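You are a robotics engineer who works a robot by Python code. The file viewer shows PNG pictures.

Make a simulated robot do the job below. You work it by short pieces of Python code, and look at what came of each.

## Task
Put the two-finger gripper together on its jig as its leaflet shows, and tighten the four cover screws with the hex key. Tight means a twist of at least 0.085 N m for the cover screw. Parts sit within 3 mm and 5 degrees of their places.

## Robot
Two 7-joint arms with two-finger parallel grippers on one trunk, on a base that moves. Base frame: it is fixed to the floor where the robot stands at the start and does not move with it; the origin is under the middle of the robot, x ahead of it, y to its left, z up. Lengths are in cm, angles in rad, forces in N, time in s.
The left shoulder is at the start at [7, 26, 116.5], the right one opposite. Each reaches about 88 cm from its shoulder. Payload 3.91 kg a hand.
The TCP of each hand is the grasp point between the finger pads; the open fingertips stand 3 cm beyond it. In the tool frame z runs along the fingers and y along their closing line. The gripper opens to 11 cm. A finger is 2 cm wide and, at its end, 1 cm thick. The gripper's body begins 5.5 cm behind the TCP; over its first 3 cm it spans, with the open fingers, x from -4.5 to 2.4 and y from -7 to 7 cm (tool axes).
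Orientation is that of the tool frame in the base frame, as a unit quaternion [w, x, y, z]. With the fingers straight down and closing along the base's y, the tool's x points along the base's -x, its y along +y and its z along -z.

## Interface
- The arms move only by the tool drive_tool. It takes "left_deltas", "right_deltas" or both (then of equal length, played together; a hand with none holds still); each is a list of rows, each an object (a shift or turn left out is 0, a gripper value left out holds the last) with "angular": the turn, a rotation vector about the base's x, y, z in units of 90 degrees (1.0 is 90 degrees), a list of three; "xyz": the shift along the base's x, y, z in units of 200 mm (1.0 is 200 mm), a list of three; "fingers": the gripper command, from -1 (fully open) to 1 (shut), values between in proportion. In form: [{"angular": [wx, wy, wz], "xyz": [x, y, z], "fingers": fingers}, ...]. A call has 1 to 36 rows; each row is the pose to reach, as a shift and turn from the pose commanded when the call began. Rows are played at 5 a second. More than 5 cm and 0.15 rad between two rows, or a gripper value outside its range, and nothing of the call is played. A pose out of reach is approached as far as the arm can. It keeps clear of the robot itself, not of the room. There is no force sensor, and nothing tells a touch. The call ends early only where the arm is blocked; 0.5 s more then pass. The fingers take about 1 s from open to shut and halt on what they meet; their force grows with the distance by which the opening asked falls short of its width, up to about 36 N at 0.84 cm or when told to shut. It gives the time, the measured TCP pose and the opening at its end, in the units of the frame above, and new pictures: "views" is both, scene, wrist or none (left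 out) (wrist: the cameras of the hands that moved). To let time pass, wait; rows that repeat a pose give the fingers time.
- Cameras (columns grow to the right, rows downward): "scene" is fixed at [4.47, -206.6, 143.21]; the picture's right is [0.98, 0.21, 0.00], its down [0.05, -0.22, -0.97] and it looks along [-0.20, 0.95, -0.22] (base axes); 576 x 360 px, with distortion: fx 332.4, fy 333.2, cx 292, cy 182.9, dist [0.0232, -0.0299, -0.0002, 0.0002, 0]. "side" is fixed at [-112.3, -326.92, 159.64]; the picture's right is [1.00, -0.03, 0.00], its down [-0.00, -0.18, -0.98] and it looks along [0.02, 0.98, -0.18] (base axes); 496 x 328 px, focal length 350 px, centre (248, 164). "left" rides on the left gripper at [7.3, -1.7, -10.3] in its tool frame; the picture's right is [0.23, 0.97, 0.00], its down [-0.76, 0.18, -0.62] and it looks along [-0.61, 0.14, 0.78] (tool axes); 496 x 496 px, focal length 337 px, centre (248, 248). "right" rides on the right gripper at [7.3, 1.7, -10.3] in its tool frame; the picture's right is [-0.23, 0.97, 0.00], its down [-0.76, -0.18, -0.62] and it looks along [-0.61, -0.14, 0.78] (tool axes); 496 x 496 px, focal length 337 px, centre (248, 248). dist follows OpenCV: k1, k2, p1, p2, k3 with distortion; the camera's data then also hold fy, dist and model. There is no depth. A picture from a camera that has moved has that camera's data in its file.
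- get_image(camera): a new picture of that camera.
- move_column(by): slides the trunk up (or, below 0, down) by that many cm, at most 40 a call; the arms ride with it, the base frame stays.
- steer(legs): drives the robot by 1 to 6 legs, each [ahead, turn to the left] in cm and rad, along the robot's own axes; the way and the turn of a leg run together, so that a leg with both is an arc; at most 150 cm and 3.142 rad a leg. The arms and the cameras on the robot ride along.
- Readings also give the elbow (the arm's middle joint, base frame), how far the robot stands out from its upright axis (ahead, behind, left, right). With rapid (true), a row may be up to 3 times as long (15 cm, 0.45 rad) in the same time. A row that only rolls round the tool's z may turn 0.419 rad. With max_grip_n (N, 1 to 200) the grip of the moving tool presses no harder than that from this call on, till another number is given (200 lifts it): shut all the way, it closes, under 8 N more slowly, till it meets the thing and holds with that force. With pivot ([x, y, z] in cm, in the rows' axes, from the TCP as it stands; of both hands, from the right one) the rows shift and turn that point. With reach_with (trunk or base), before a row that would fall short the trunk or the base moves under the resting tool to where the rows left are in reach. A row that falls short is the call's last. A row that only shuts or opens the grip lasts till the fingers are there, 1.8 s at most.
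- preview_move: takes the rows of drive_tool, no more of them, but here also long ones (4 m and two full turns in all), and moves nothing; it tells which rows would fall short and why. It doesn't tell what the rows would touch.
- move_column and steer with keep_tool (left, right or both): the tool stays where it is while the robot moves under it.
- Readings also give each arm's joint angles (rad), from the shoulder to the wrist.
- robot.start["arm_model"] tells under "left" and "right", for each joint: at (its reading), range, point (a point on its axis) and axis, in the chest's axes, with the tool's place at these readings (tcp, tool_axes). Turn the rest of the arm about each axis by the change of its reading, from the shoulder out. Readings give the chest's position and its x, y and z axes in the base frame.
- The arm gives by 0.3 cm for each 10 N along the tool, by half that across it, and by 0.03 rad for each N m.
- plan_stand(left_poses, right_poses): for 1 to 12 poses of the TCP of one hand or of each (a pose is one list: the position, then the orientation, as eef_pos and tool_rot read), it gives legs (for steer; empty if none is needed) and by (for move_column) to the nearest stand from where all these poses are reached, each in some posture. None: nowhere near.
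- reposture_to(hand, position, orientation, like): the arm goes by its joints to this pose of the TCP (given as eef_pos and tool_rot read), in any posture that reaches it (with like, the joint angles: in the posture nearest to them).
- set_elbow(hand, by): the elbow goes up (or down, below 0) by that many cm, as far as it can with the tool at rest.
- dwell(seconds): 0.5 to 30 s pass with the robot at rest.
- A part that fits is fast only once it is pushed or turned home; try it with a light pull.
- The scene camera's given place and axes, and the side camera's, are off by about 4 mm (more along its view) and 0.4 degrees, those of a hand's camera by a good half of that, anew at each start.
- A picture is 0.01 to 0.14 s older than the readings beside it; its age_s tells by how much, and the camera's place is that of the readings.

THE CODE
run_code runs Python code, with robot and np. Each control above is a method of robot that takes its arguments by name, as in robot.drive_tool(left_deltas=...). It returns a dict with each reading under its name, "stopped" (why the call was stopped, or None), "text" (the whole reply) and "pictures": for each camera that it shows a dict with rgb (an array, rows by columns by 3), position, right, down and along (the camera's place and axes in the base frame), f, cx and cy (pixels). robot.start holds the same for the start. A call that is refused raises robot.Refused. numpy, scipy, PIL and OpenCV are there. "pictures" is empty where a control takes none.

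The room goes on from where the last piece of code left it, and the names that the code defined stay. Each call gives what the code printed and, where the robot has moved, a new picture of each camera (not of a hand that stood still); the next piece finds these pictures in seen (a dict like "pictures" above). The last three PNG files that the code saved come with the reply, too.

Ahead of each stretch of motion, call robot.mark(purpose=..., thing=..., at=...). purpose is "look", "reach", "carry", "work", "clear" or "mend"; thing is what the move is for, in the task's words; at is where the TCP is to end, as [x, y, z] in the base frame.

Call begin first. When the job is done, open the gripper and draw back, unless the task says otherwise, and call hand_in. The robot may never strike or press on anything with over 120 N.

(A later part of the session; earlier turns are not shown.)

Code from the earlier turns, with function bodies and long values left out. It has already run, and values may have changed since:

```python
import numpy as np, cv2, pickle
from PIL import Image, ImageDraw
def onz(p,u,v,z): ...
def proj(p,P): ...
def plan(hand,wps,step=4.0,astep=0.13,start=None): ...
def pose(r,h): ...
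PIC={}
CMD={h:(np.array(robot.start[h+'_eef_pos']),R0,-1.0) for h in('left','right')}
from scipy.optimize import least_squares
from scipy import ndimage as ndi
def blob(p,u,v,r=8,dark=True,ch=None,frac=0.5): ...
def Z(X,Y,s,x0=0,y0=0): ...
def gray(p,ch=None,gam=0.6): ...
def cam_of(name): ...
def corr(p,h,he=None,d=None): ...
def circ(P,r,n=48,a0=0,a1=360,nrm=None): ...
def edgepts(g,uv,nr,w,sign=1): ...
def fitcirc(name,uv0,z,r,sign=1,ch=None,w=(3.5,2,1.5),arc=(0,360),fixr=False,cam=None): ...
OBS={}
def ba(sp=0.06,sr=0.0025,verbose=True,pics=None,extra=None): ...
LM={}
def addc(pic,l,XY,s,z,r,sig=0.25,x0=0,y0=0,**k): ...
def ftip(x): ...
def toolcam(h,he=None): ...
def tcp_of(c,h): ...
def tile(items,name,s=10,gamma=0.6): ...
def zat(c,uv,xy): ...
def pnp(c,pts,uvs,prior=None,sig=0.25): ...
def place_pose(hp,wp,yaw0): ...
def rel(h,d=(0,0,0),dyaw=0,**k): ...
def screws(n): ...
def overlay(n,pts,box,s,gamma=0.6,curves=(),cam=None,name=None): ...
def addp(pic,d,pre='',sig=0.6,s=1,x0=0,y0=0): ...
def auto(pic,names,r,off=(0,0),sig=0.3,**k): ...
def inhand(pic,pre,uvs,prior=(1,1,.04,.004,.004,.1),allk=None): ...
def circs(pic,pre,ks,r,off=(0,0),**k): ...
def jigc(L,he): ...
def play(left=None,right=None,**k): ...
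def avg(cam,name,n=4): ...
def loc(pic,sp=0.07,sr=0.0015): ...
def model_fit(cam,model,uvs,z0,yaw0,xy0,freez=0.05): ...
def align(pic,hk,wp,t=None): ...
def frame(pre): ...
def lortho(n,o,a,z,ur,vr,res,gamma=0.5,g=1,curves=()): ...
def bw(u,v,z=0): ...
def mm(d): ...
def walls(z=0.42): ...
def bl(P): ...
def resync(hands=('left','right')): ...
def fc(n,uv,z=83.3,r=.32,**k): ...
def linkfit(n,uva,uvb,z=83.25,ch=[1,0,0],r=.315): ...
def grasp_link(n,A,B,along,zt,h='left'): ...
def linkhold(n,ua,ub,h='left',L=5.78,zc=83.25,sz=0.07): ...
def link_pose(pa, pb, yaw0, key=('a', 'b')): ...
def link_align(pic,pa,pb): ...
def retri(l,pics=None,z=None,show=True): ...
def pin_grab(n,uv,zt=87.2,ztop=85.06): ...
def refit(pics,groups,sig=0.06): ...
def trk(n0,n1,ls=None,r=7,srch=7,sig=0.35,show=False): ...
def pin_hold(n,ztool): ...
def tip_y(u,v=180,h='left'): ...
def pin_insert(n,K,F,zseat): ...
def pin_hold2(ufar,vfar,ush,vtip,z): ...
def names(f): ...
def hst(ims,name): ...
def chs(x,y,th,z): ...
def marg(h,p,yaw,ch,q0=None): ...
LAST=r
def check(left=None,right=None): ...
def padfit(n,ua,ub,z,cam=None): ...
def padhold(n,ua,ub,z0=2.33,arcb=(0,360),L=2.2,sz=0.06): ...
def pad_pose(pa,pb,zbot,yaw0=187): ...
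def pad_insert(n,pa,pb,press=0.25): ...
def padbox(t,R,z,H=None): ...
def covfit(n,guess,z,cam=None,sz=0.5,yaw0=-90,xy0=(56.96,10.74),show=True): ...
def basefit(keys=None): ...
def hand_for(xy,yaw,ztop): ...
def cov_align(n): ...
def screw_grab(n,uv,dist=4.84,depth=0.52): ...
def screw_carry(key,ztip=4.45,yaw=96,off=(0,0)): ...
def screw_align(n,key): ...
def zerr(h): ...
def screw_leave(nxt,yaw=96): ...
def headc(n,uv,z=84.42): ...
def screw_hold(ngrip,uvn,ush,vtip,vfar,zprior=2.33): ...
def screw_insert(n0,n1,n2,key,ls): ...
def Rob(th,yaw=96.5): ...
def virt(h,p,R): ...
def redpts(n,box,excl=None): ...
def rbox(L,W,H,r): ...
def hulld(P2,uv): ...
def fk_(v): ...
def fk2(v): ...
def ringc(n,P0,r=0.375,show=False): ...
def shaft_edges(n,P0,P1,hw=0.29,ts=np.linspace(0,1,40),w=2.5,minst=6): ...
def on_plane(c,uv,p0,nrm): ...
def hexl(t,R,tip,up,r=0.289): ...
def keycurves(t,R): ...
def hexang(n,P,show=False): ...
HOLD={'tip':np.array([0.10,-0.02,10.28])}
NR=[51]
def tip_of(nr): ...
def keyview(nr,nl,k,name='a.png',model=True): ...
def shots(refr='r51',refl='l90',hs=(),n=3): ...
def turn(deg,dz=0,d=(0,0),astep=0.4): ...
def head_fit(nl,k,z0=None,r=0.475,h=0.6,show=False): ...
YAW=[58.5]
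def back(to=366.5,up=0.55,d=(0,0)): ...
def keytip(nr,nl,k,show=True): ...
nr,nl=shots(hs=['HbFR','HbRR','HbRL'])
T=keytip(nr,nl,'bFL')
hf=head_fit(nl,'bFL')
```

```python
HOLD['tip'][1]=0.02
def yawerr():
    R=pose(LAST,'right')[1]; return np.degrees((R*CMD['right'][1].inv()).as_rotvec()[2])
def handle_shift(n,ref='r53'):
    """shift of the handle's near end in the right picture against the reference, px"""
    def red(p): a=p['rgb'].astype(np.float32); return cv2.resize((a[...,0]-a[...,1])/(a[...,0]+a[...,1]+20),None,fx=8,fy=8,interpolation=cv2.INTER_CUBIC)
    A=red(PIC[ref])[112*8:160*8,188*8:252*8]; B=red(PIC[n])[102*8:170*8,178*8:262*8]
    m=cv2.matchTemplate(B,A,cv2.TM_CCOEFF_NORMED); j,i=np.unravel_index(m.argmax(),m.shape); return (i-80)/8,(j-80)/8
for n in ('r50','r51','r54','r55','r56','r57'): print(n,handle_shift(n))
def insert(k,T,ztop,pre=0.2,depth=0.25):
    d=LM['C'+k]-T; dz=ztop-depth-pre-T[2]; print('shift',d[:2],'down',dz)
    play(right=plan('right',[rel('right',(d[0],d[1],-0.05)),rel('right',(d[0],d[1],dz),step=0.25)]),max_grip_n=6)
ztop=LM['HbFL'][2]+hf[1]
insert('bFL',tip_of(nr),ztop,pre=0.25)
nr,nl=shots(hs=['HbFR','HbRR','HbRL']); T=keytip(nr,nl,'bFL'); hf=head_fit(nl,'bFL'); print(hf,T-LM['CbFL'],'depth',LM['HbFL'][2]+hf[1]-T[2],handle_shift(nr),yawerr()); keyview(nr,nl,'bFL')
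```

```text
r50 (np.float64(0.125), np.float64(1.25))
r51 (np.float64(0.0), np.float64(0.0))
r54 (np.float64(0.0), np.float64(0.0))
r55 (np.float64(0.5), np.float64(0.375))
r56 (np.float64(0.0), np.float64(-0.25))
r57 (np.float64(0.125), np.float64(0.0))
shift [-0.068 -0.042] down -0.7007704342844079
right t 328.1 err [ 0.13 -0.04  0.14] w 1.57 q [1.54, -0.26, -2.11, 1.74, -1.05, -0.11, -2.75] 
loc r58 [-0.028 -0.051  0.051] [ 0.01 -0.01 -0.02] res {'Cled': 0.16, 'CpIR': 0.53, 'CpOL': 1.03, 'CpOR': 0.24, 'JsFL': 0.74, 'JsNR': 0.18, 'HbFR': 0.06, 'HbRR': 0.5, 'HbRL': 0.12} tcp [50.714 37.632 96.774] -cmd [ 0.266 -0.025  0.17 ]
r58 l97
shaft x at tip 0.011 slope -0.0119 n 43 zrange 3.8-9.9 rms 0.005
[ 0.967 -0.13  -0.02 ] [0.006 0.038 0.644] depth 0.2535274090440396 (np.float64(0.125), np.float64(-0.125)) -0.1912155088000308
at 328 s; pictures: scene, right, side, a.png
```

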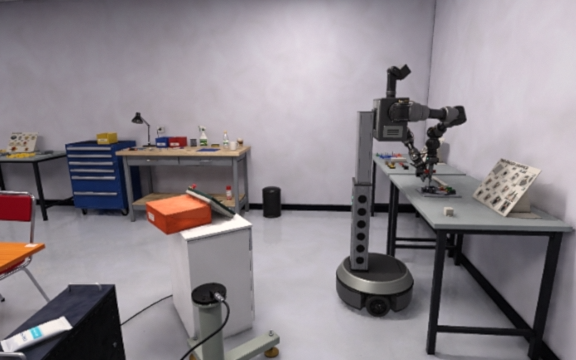

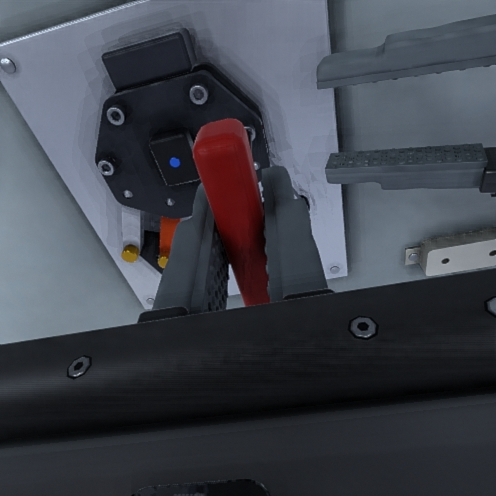

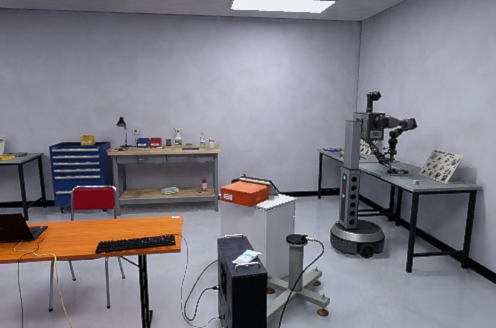

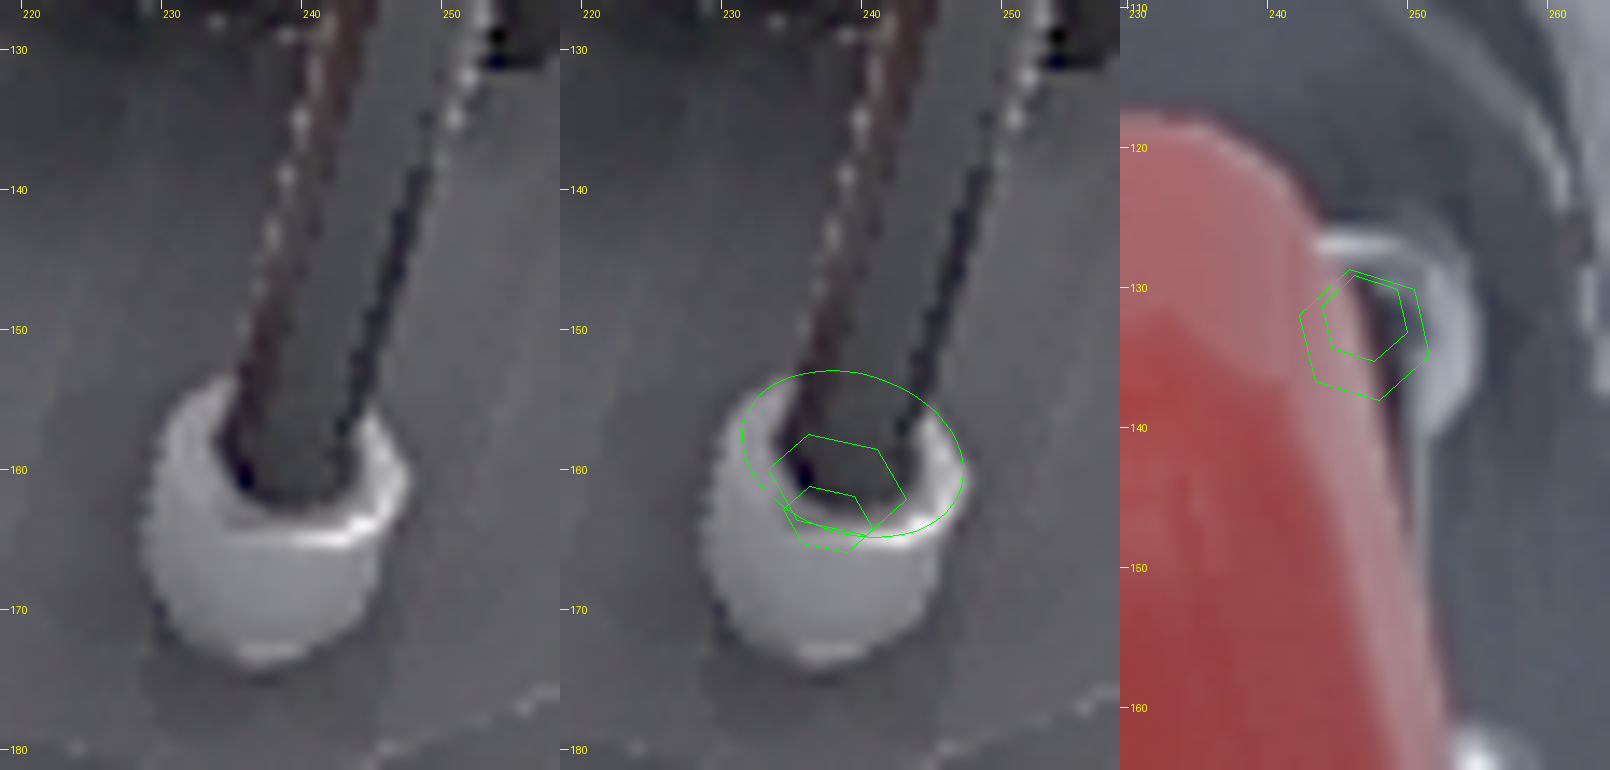

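```python
LOG=[]
def stroke(deg,k):
    play(right=turn(deg,-deg/3600),max_grip_n=6); YAW[0]-=deg
    w=LAST['right_gripper_width']; LOG.append((k,deg,w,yawerr())); print('  yaw',YAW[0],'w',w,'yawerr %.2f'%yawerr()); return w
stroke(308,'bFL')
nr,nl=shots(refr=None); print(head_fit(nl,'bFL'))
back()
nr,nl=shots(hs=['HbFR','HbRR','HbRL']); T=keytip(nr,nl,'bFL'); hf=head_fit(nl,'bFL'); print(hf,T-LM['CbFL'],'depth',LM['HbFL'][2]+hf[1]-T[2],handle_shift(nr),yawerr()); keyview(nr,nl,'bFL')
```

```text
right t 331.4 err [0.22 0.06 0.11] w 1.57 q [1.4, -0.19, -1.93, 1.7, -1.27, -0.21, 2.54] 
  yaw 58.5 w 1.57 yawerr -0.09
r59 l98
[ 0.969 -0.18  -0.02 ]
right t 334.8 err [ 0.16  0.   -0.03] w 1.57 q [1.55, -0.26, -2.13, 1.74, -1.02, -0.11, -2.74] 
loc r60 [-0.012 -0.003 -0.041] [ 0.    0.   -0.05] res {'Cled': 0.35, 'CpIR': 0.39, 'CpOL': 1.5, 'CpOR': 0.22, 'JsFL': 0.12, 'JsNR': 0.44, 'HbFR': 0.25, 'HbRR': 0.68, 'HbRL': 0.28} tcp [50.619 37.642 96.997] -cmd [ 0.171 -0.015 -0.072]
r60 l99
shaft x at tip -0.040 slope -0.0131 n 50 zrange 3.8-10.0 rms 0.006
[ 0.972 -0.21  -0.02 ] [-0.004  0.079  0.867] depth -0.04890965464247188 (np.float64(0.125), np.float64(0.25)) -0.07674834416587045
at 335 s; pictures: scene, side, a.png
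```

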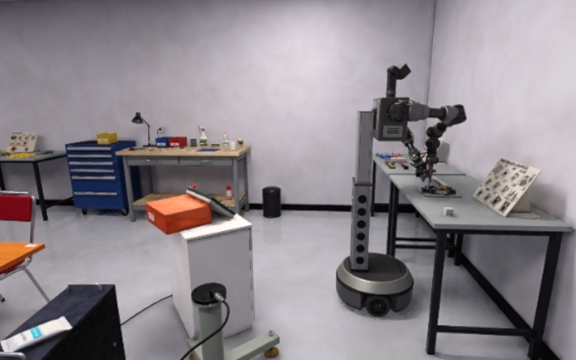

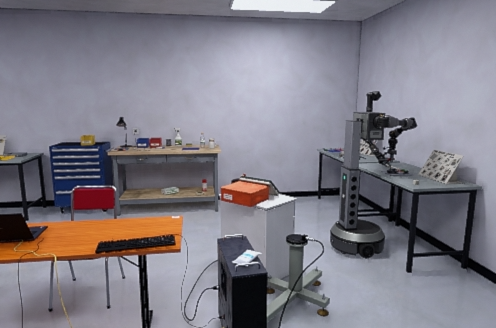

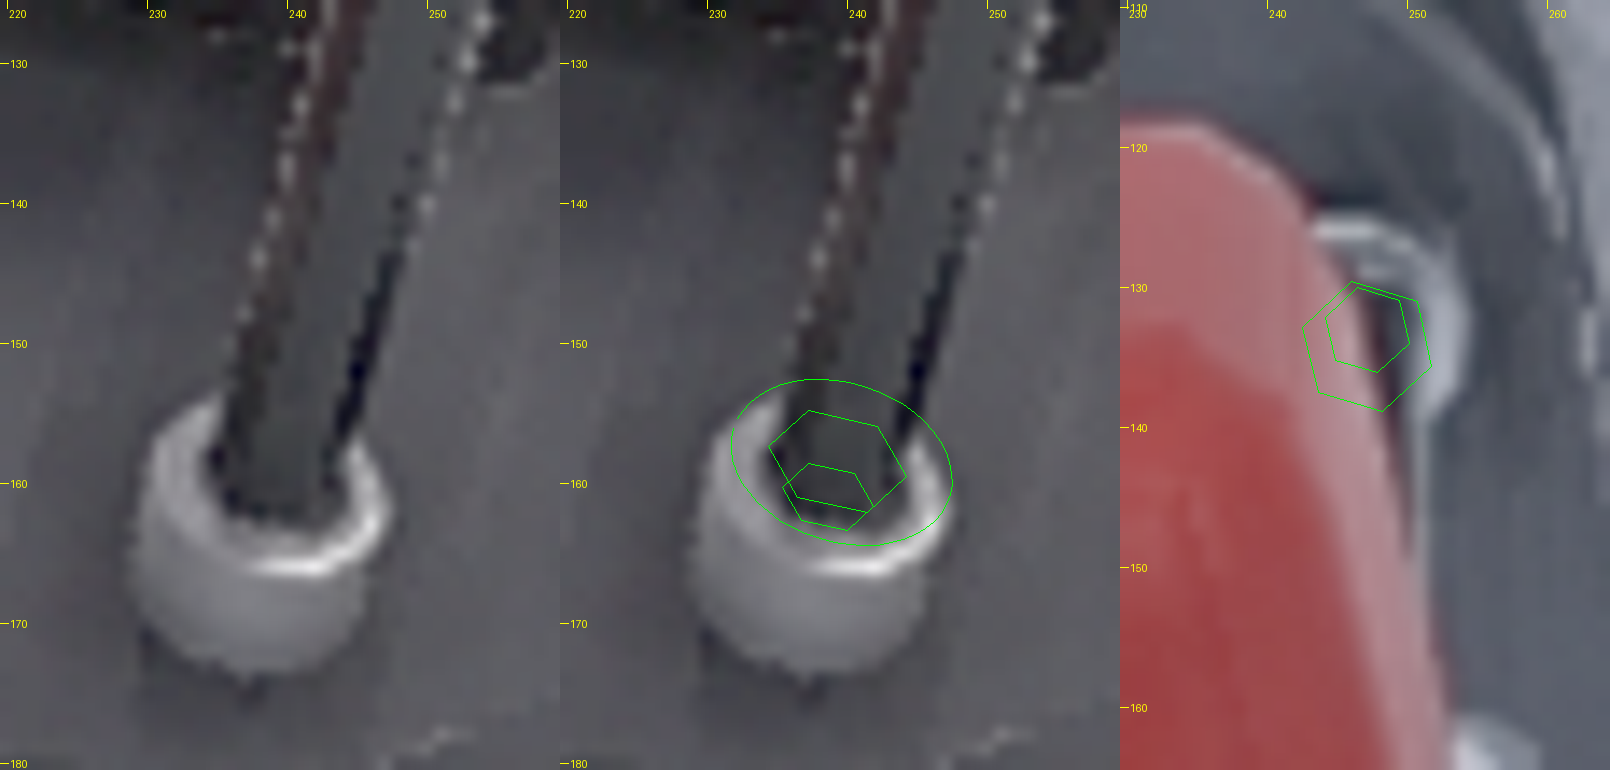

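```python
def head_model(nl,k,ztop,h=0.6,r=0.47,ds=0):
    C=LM['C'+k]*[1,1,0]; return [circ(C+[0,0,ztop],r),circ(C+[0,0,ztop-h],r),circ(C+[0,0,85.85],r)]
def head_edges(nl,k):
    c=cam_of(nl); g=gray(PIC[nl]); C=LM['C'+k]*[1,1,0]; e=(c['position']-C)[:2]; e/=np.linalg.norm(e); a0=np.degrees(np.arctan2(e[1],e[0]))
    zs=np.arange(85.7,87.1,0.02); prof=[]
    for z in zs:
        uv=proj(c,circ(C+[0,0,z],0.47,13,a0-30,a0+35)); prof.append(ndi.map_coordinates(g,[uv[:,1],uv[:,0]],order=3).mean())
    return zs,np.array(prof)
im=Image.new('RGB',(1400,600),'white'); dr=ImageDraw.Draw(im)
for z in np.arange(85.7,87.11,0.1): X=(z-85.7)*1000; dr.line([(X,0),(X,600)],fill=(220,220,220)); dr.text((X+2,2),'%.1f'%z,fill='black')
for n,k,col in (('l89','bFL','black'),('l96','bFL','blue'),('l99','bFL','red'),('l89','bRL','green'),('l89','bFR','orange')):
    zs,p=head_edges(n,k); dr.line([((z-85.7)*1000,600-(q-40)*2.6) for z,q in zip(zs,p)],fill=col,width=2)
im.save('a.png')
```

```text
at 335 s; pictures: a.png
```

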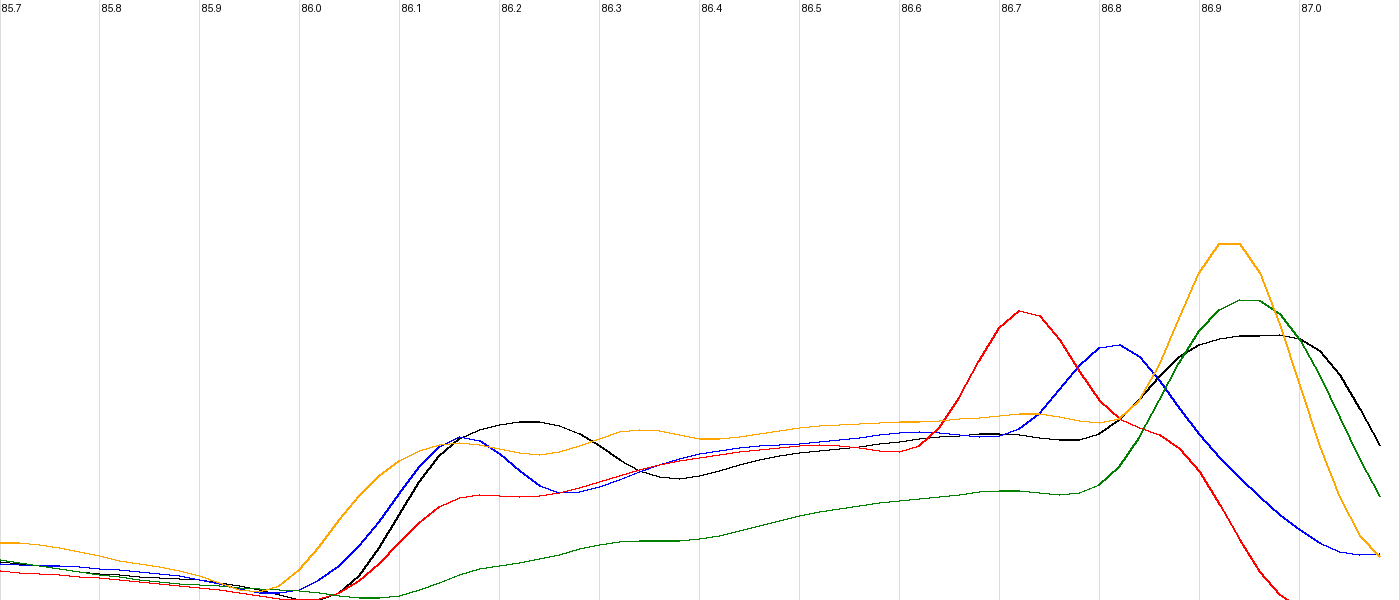

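```python
HS={'bFL':['HbFR','HbRR','HbRL']}
def measure(k,view=None):
    nr,nl=shots(refr=REF.get(k,'r51'),hs=HS[k]); T=keytip(nr,nl,k); hf=head_fit(nl,k); ztop=LM['H'+k][2]+hf[1]
    print('head',hf,'tip off',(T-LM['C'+k])[:2],'depth %.2f'%(ztop-T[2]),'handle',np.round(handle_shift(nr),2))
    if view: keyview(nr,nl,k,name=view)
    return T,ztop,nr,nl
REF={}
def engage(k,T,ztop,pre=0.2):
    insert(k,T,ztop,pre=pre)
    T,ztop,nr,nl=measure(k,'b.png'); return ztop-T[2]>0.17,T,ztop
ztop=LM['HbFL'][2]+hf[1]
ok,T,ztop=engage('bFL',T,ztop)
if ok:
    stroke(308,'bFL'); back(up=0.72)
    T,ztop,nr,nl=measure('bFL','a.png')
```

```text
shift [ 0.004 -0.079] down -0.4989096546424747
right t 335.7 err [-0.01 -0.03  0.13] w 1.57 q [1.55, -0.26, -2.13, 1.74, -1.02, -0.11, -2.74] 
loc r61 [-0.062 -0.015  0.069] [-0.01  0.01 -0.02] res {'Cled': 0.57, 'CpIR': 0.27, 'CpOL': 0.73, 'CpOR': 0.39, 'JsFL': 0.39, 'JsNR': 0.35, 'HbFR': 0.62, 'HbRR': 0.57, 'HbRL': 0.29} tcp [50.648 37.55  96.662] -cmd [ 0.196 -0.028  0.092]
r61 l100
shaft x at tip -0.036 slope -0.0149 n 45 zrange 3.8-9.8 rms 0.004
head [ 0.957 -0.19  -0.02 ] tip off [ 0.001 -0.012] depth 0.31 handle [0.12 0.25]
right t 339.0 err [ 0.23 -0.04  0.07] w 1.58 q [1.39, -0.19, -1.93, 1.7, -1.26, -0.21, 2.54] 
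  yaw 58.5 w 1.58 yawerr -0.09
right t 342.6 err [ 0.23  0.05 -0.03] w 1.57 q [1.54, -0.24, -2.09, 1.75, -1.07, -0.12, -2.75] 
loc r62 [-0.056 -0.01  -0.01 ] [-0.    0.   -0.01] res {'Cled': 0.23, 'CpIR': 0.59, 'CpOL': 0.66, 'CpOR': 0.12, 'JsFL': 0.19, 'JsNR': 0.16, 'HbFR': 0.18, 'HbRR': 0.49, 'HbRL': 0.34} tcp [50.628 37.542 97.182] -cmd [ 0.176 -0.036 -0.022]
r62 l101
shaft x at tip -0.134 slope -0.0239 n 46 zrange 3.7-10.0 rms 0.006
head [ 0.951 -0.28  -0.02 ] tip off [ 0.061 -0.025] depth -0.30 handle [0.12 0.38]
at 343 s; pictures: scene, side, b.png, a.png
```

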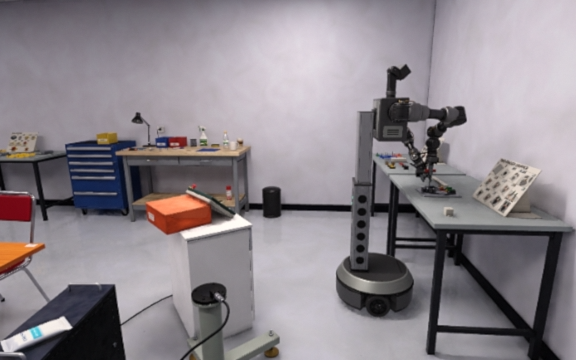

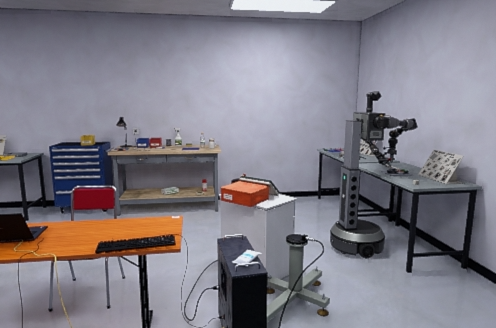

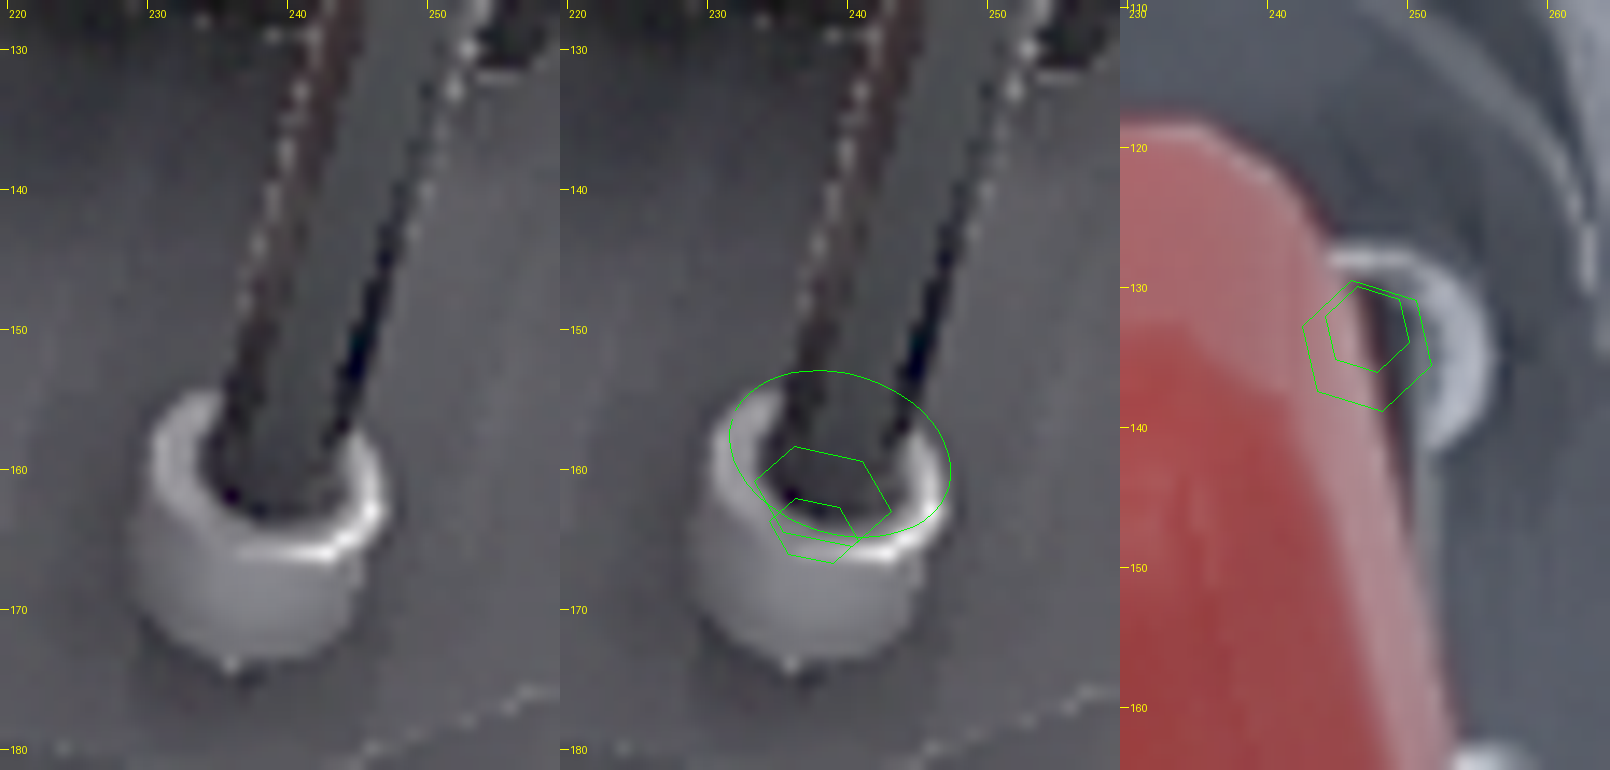

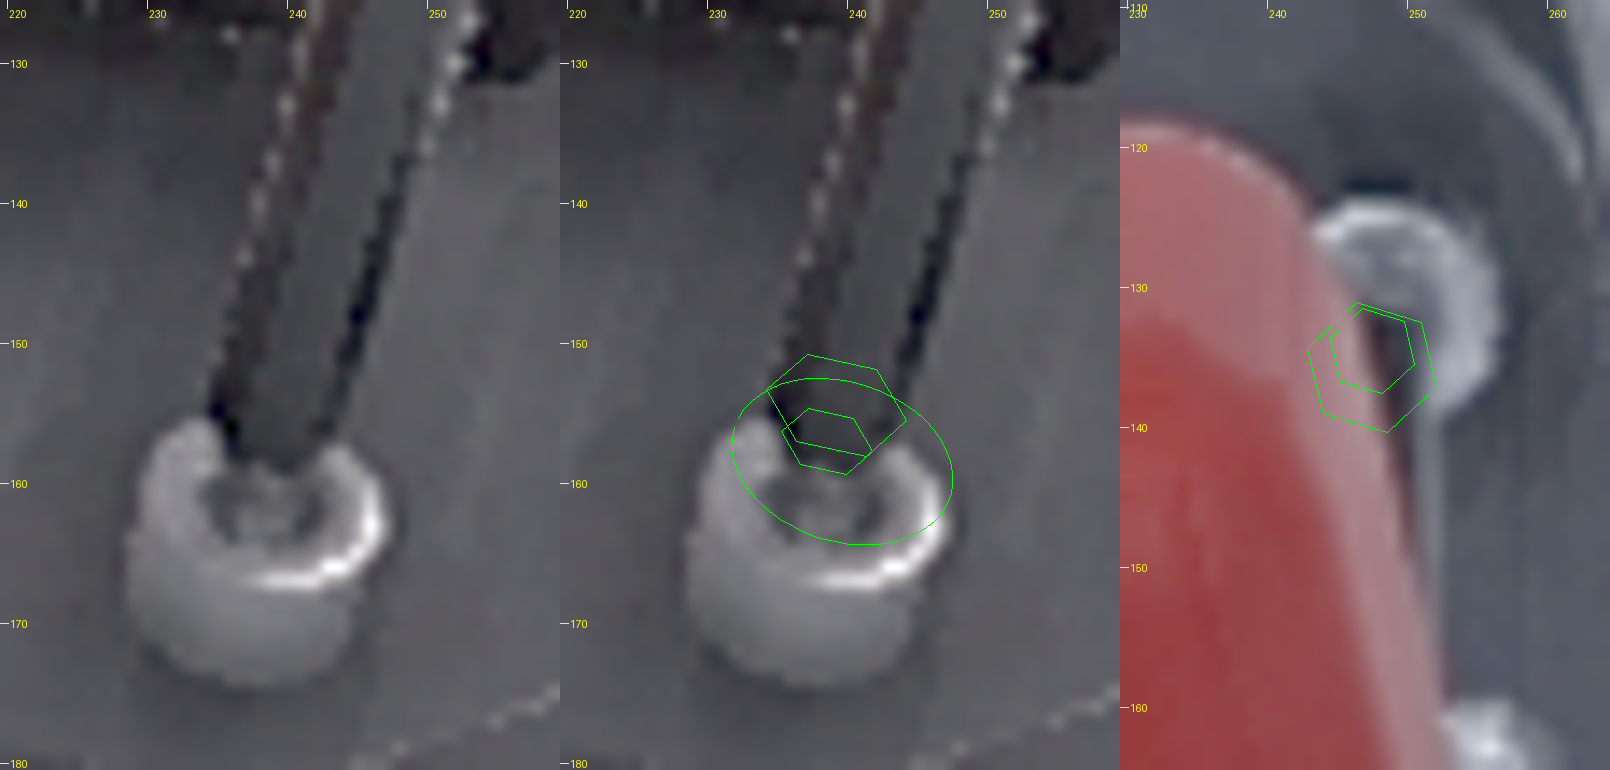

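```python
def center(k,nr):
    t,R=tcp_of(cam_of(nr),'right'); return (LM['C'+k]-t)[:2]
def stroke(deg,k,d=(0,0)):
    try: play(right=turn(deg,-deg/3600,d),max_grip_n=GF[0])
    except robot.Refused as e:
        print('refused',str(e)[:80]); play(right=plan('right',[rel('right',(d[0],d[1],0))]),max_grip_n=GF[0]); play(right=turn(deg,-deg/3600),max_grip_n=GF[0])
    YAW[0]-=deg; w=LAST['right_gripper_width']; LOG.append((k,deg,w,yawerr())); print('  yaw',YAW[0],'w',w,'yawerr %.2f'%yawerr()); return w
GF=[6]
def creep(k,step=20,end=50):
    while YAW[0]-step>=end:
        w=stroke(step,k)
        if w>=1.60: return True
    return False
ok,T,ztop=engage('bFL',T,ztop)
if ok:
    w=stroke(108,'bFL',center('bFL','r%d'%NR[0])*0.8)
    if w<1.6: done=creep('bFL',20,58)
    nr,nl=shots(refr=None); print(head_fit(nl,'bFL'),handle_shift(nr)); keyview(nr,nl,'bFL')
```

```text
shift [-0.061  0.025] down -0.7538422413751817
right t 343.5 err [0.19 0.01 0.14] w 1.57 q [1.52, -0.25, -2.1, 1.73, -1.07, -0.12, -2.76] 
loc r63 [-0.032 -0.015  0.03 ] [ 0.01 -0.01 -0.02] res {'Cled': 0.26, 'CpIR': 0.02, 'CpOL': 1.08, 'CpOR': 0.31, 'JsFL': 0.63, 'JsNR': 0.22, 'HbFR': 0.31, 'HbRR': 0.3, 'HbRL': 0.07} tcp [50.581 37.583 96.556] -cmd [ 0.19  -0.02   0.106]
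r63 l102
shaft x at tip -0.129 slope -0.0233 n 48 zrange 3.8-9.8 rms 0.006
head [ 0.97 -0.27 -0.02] tip off [0.003 0.006] depth 0.33 handle [0.12 0.25]
right t 345.0 err [0.28 0.04 0.05] w 1.57 q [1.39, -0.19, -1.93, 1.7, -1.26, -0.22, -0.95] 
  yaw 258.5 w 1.57 yawerr -0.27
right t 345.7 err [0.23 0.01 0.05] w 1.57 q [1.4, -0.19, -1.94, 1.71, -1.25, -0.22, -0.59] 
  yaw 238.5 w 1.57 yawerr -0.19
right t 346.4 err [0.25 0.04 0.05] w 1.57 q [1.42, -0.2, -1.96, 1.71, -1.23, -0.2, -0.23] 
  yaw 218.5 w 1.57 yawerr -0.33
right t 347.1 err [0.24 0.01 0.04] w 1.57 q [1.42, -0.2, -1.97, 1.71, -1.22, -0.2, 0.12] 
  yaw 198.5 w 1.57 yawerr -0.20
right t 347.7 err [0.25 0.04 0.04] w 1.57 q [1.39, -0.19, -1.93, 1.7, -1.27, -0.22, 0.45] 
  yaw 178.5 w 1.57 yawerr -0.22
right t 348.4 err [0.23 0.08 0.04] w 1.57 q [1.4, -0.2, -1.95, 1.7, -1.25, -0.22, 0.8] 
  yaw 158.5 w 1.57 yawerr -0.29
right t 349.1 err [0.23 0.06 0.03] w 1.57 q [1.41, -0.2, -1.96, 1.7, -1.23, -0.21, 1.15] 
  yaw 138.5 w 1.57 yawerr 0.03
right t 349.9 err [ 0.19  0.14 -0.02] w 1.57 q [1.42, -0.2, -1.97, 1.7, -1.22, -0.2, 1.52] 
  yaw 118.5 w 1.57 yawerr -0.35
right t 350.5 err [ 0.17  0.12 -0.03] w 1.57 q [1.39, -0.19, -1.93, 1.7, -1.28, -0.22, 1.84] 
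  yaw 98.5 w 1.57 yawerr -0.06
right t 351.2 err [ 0.19  0.14 -0.03] w 1.57 q [1.4, -0.2, -1.94, 1.7, -1.25, -0.21, 2.21] 
  yaw 78.5 w 1.57 yawerr -0.52
right t 351.9 err [ 0.15  0.13 -0.03] w 1.58 q [1.41, -0.2, -1.96, 1.7, -1.23, -0.21, 2.55] 
  yaw 58.5 w 1.58 yawerr -0.09
r64 l103
[ 0.941 -0.34  -0.02 ] (np.float64(-0.125), np.float64(1.0))
at 352 s; pictures: scene, right, side, b.png, a.png
```

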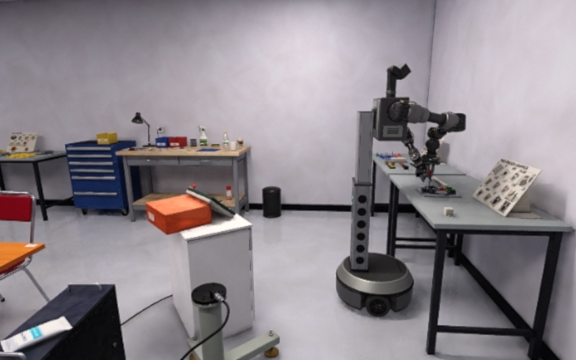

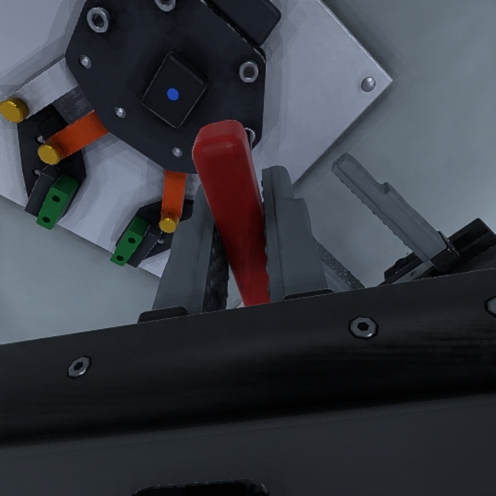

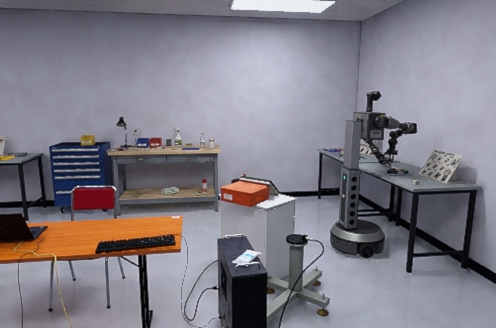

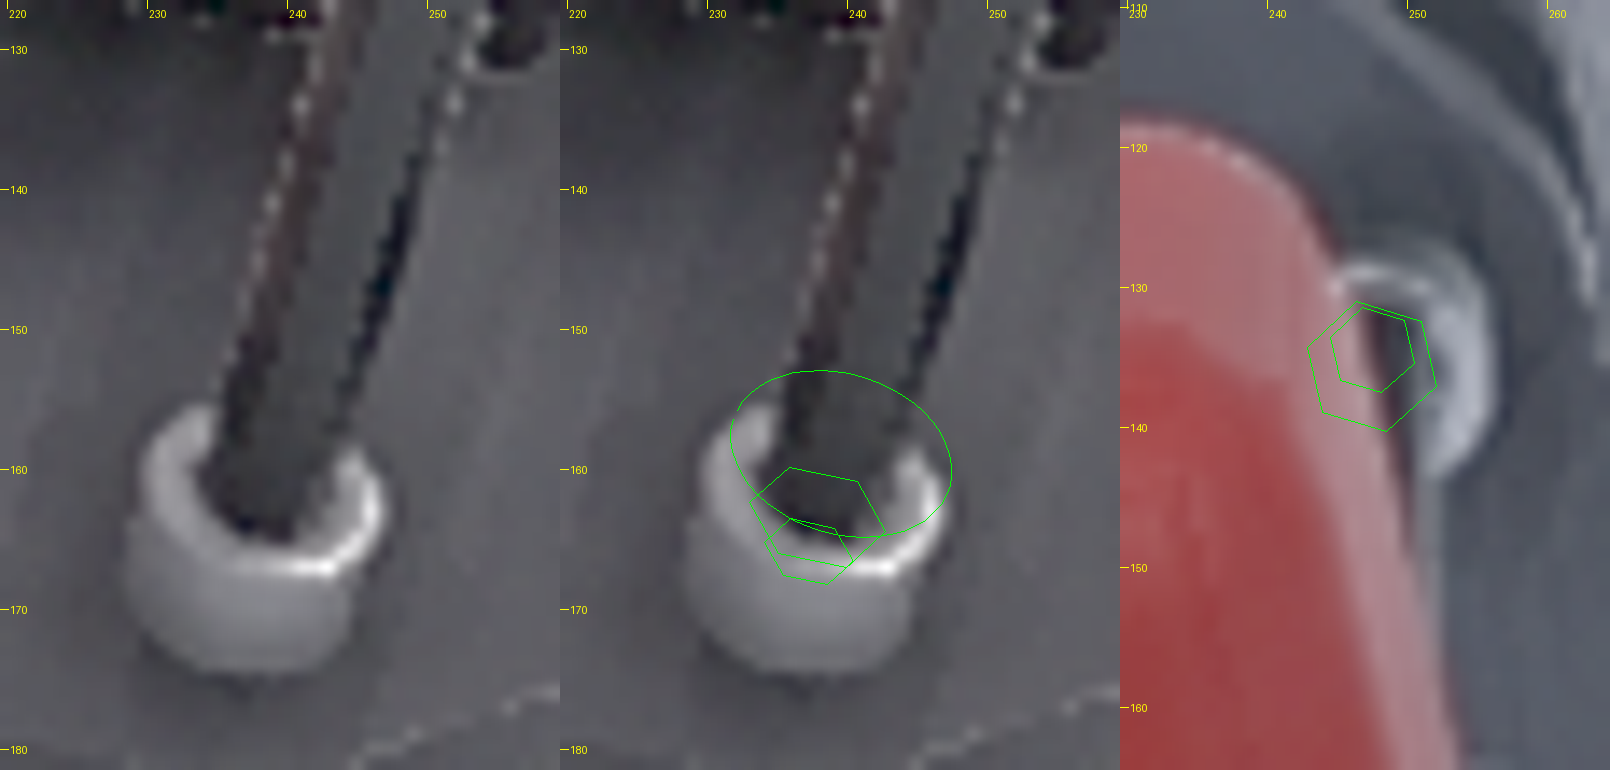

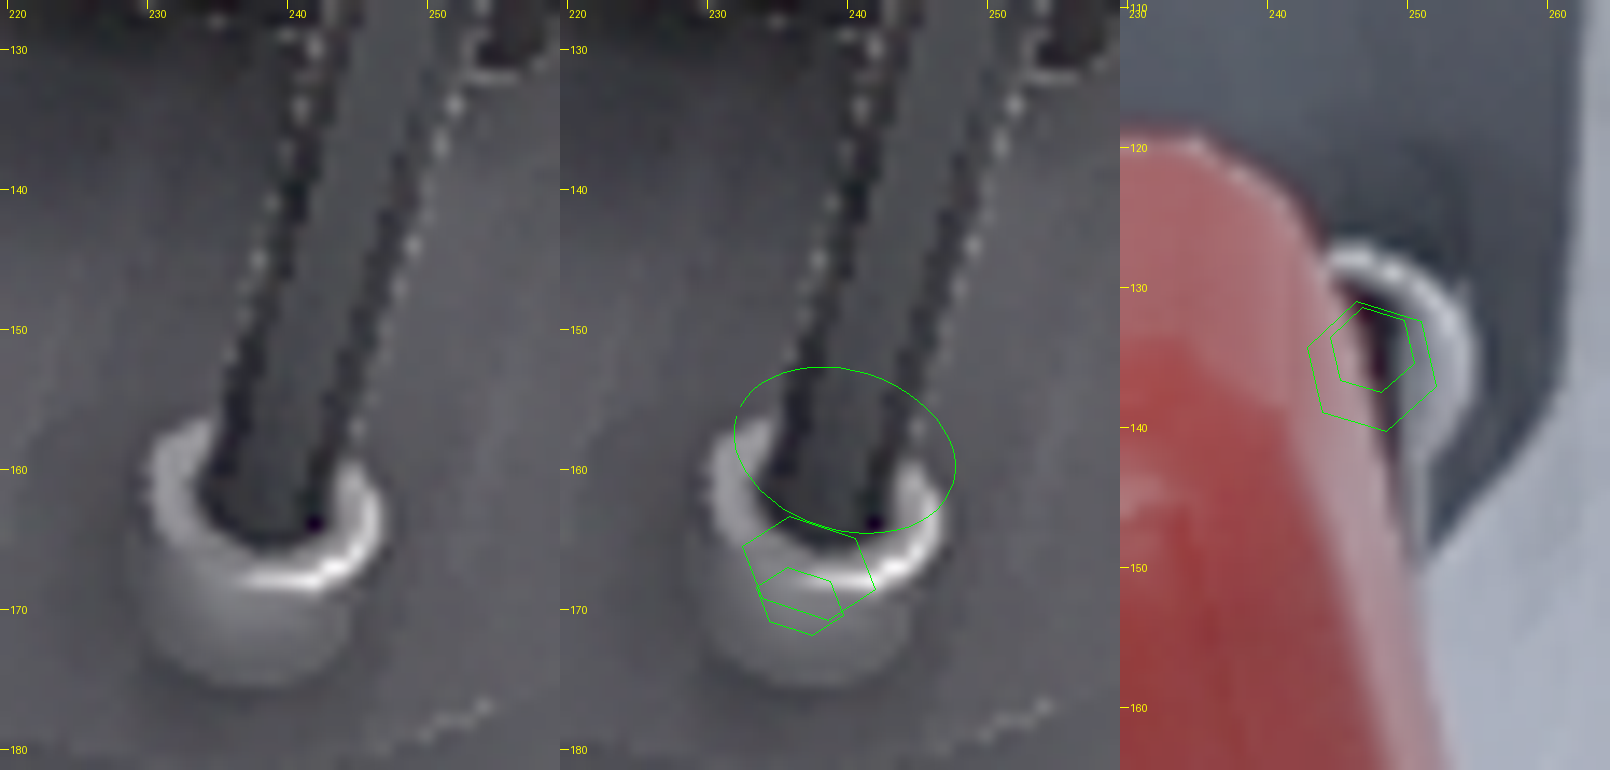

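```python
back(up=0.65)
T,ztop,nr,nl=measure('bFL','a.png')
ok,T,ztop=engage('bFL',T,ztop)
if ok:
    done=False
    w=stroke(28,'bFL',center('bFL','r%d'%NR[0])*0.5)
    if w<1.6: done=creep('bFL',20,58)
    nr,nl=shots(refr=None); print(done,head_fit(nl,'bFL'),handle_shift(nr)); keyview(nr,nl,'bFL')
```

```text
right t 355.5 err [ 0.04 -0.02 -0.12] w 1.55 q [1.54, -0.26, -2.11, 1.74, -1.04, -0.11, -2.75] 
loc r65 [-0.012 -0.209  0.048] [-0.01 -0.   -0.07] res {'Cled': 0.41, 'CpIR': 0.52, 'CpOL': 0.79, 'CpOR': 0.52, 'JsFL': 0.28, 'JsNR': 0.35, 'HbFR': 0.43, 'HbRR': 0.92, 'HbRL': 0.36} tcp [50.576 37.546 96.938] -cmd [ 0.133 -0.083 -0.076]
r65 l104
shaft x at tip -0.072 slope -0.0156 n 49 zrange 3.7-10.0 rms 0.005
head [ 0.952 -0.33   0.   ] tip off [-0.027 -0.042] depth -0.11 handle [0.   1.12]
shift [0.027 0.042] down -0.5605091174261219
right t 356.5 err [ 0.12 -0.05 -0.06] w 1.55 q [1.53, -0.26, -2.12, 1.72, -1.04, -0.12, -2.76] 
loc r66 [-0.066  0.001 -0.041] [ 0.01  0.   -0.04] res {'Cled': 0.29, 'CpIR': 0.51, 'CpOL': 1.53, 'CpOR': 0.58, 'JsFL': 0.45, 'JsNR': 0.48, 'HbFR': 0.32, 'HbRR': 0.67, 'HbRL': 0.19} tcp [50.628 37.652 96.422] -cmd [ 0.158 -0.019 -0.032]
r66 l105
shaft x at tip -0.055 slope -0.0158 n 46 zrange 3.8-9.9 rms 0.005
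head [ 0.941 -0.33   0.   ] tip off [-0.006  0.041] depth 0.41 handle [0.   1.12]
right t 357.4 err [ 0.12 -0.04 -0.06] w 1.55 q [1.48, -0.23, -2.06, 1.71, -1.11, -0.15, -2.3] 
  yaw 338.5 w 1.55 yawerr 0.18
right t 358.1 err [ 0.16 -0.04 -0.06] w 1.55 q [1.45, -0.22, -2.02, 1.7, -1.16, -0.17, -1.98] 
  yaw 318.5 w 1.55 yawerr 0.13
right t 358.8 err [ 0.16 -0.01 -0.06] w 1.55 q [1.42, -0.2, -1.98, 1.69, -1.22, -0.19, -1.64] 
  yaw 298.5 w 1.55 yawerr -0.09
right t 359.4 err [ 0.11 -0.02 -0.07] w 1.58 q [1.38, -0.19, -1.93, 1.69, -1.26, -0.22, -1.31] 
  yaw 278.5 w 1.58 yawerr 0.10
right t 360.0 err [ 0.12  0.02 -0.07] w 1.6 q [1.4, -0.19, -1.95, 1.7, -1.24, -0.2, -0.95] 
  yaw 258.5 w 1.6 yawerr 0.05
r67 l106
True [ 0.966 -0.38  -0.02 ] (np.float64(0.375), np.float64(2.0))
at 360 s; pictures: scene, right, side, b.png, a.png
```

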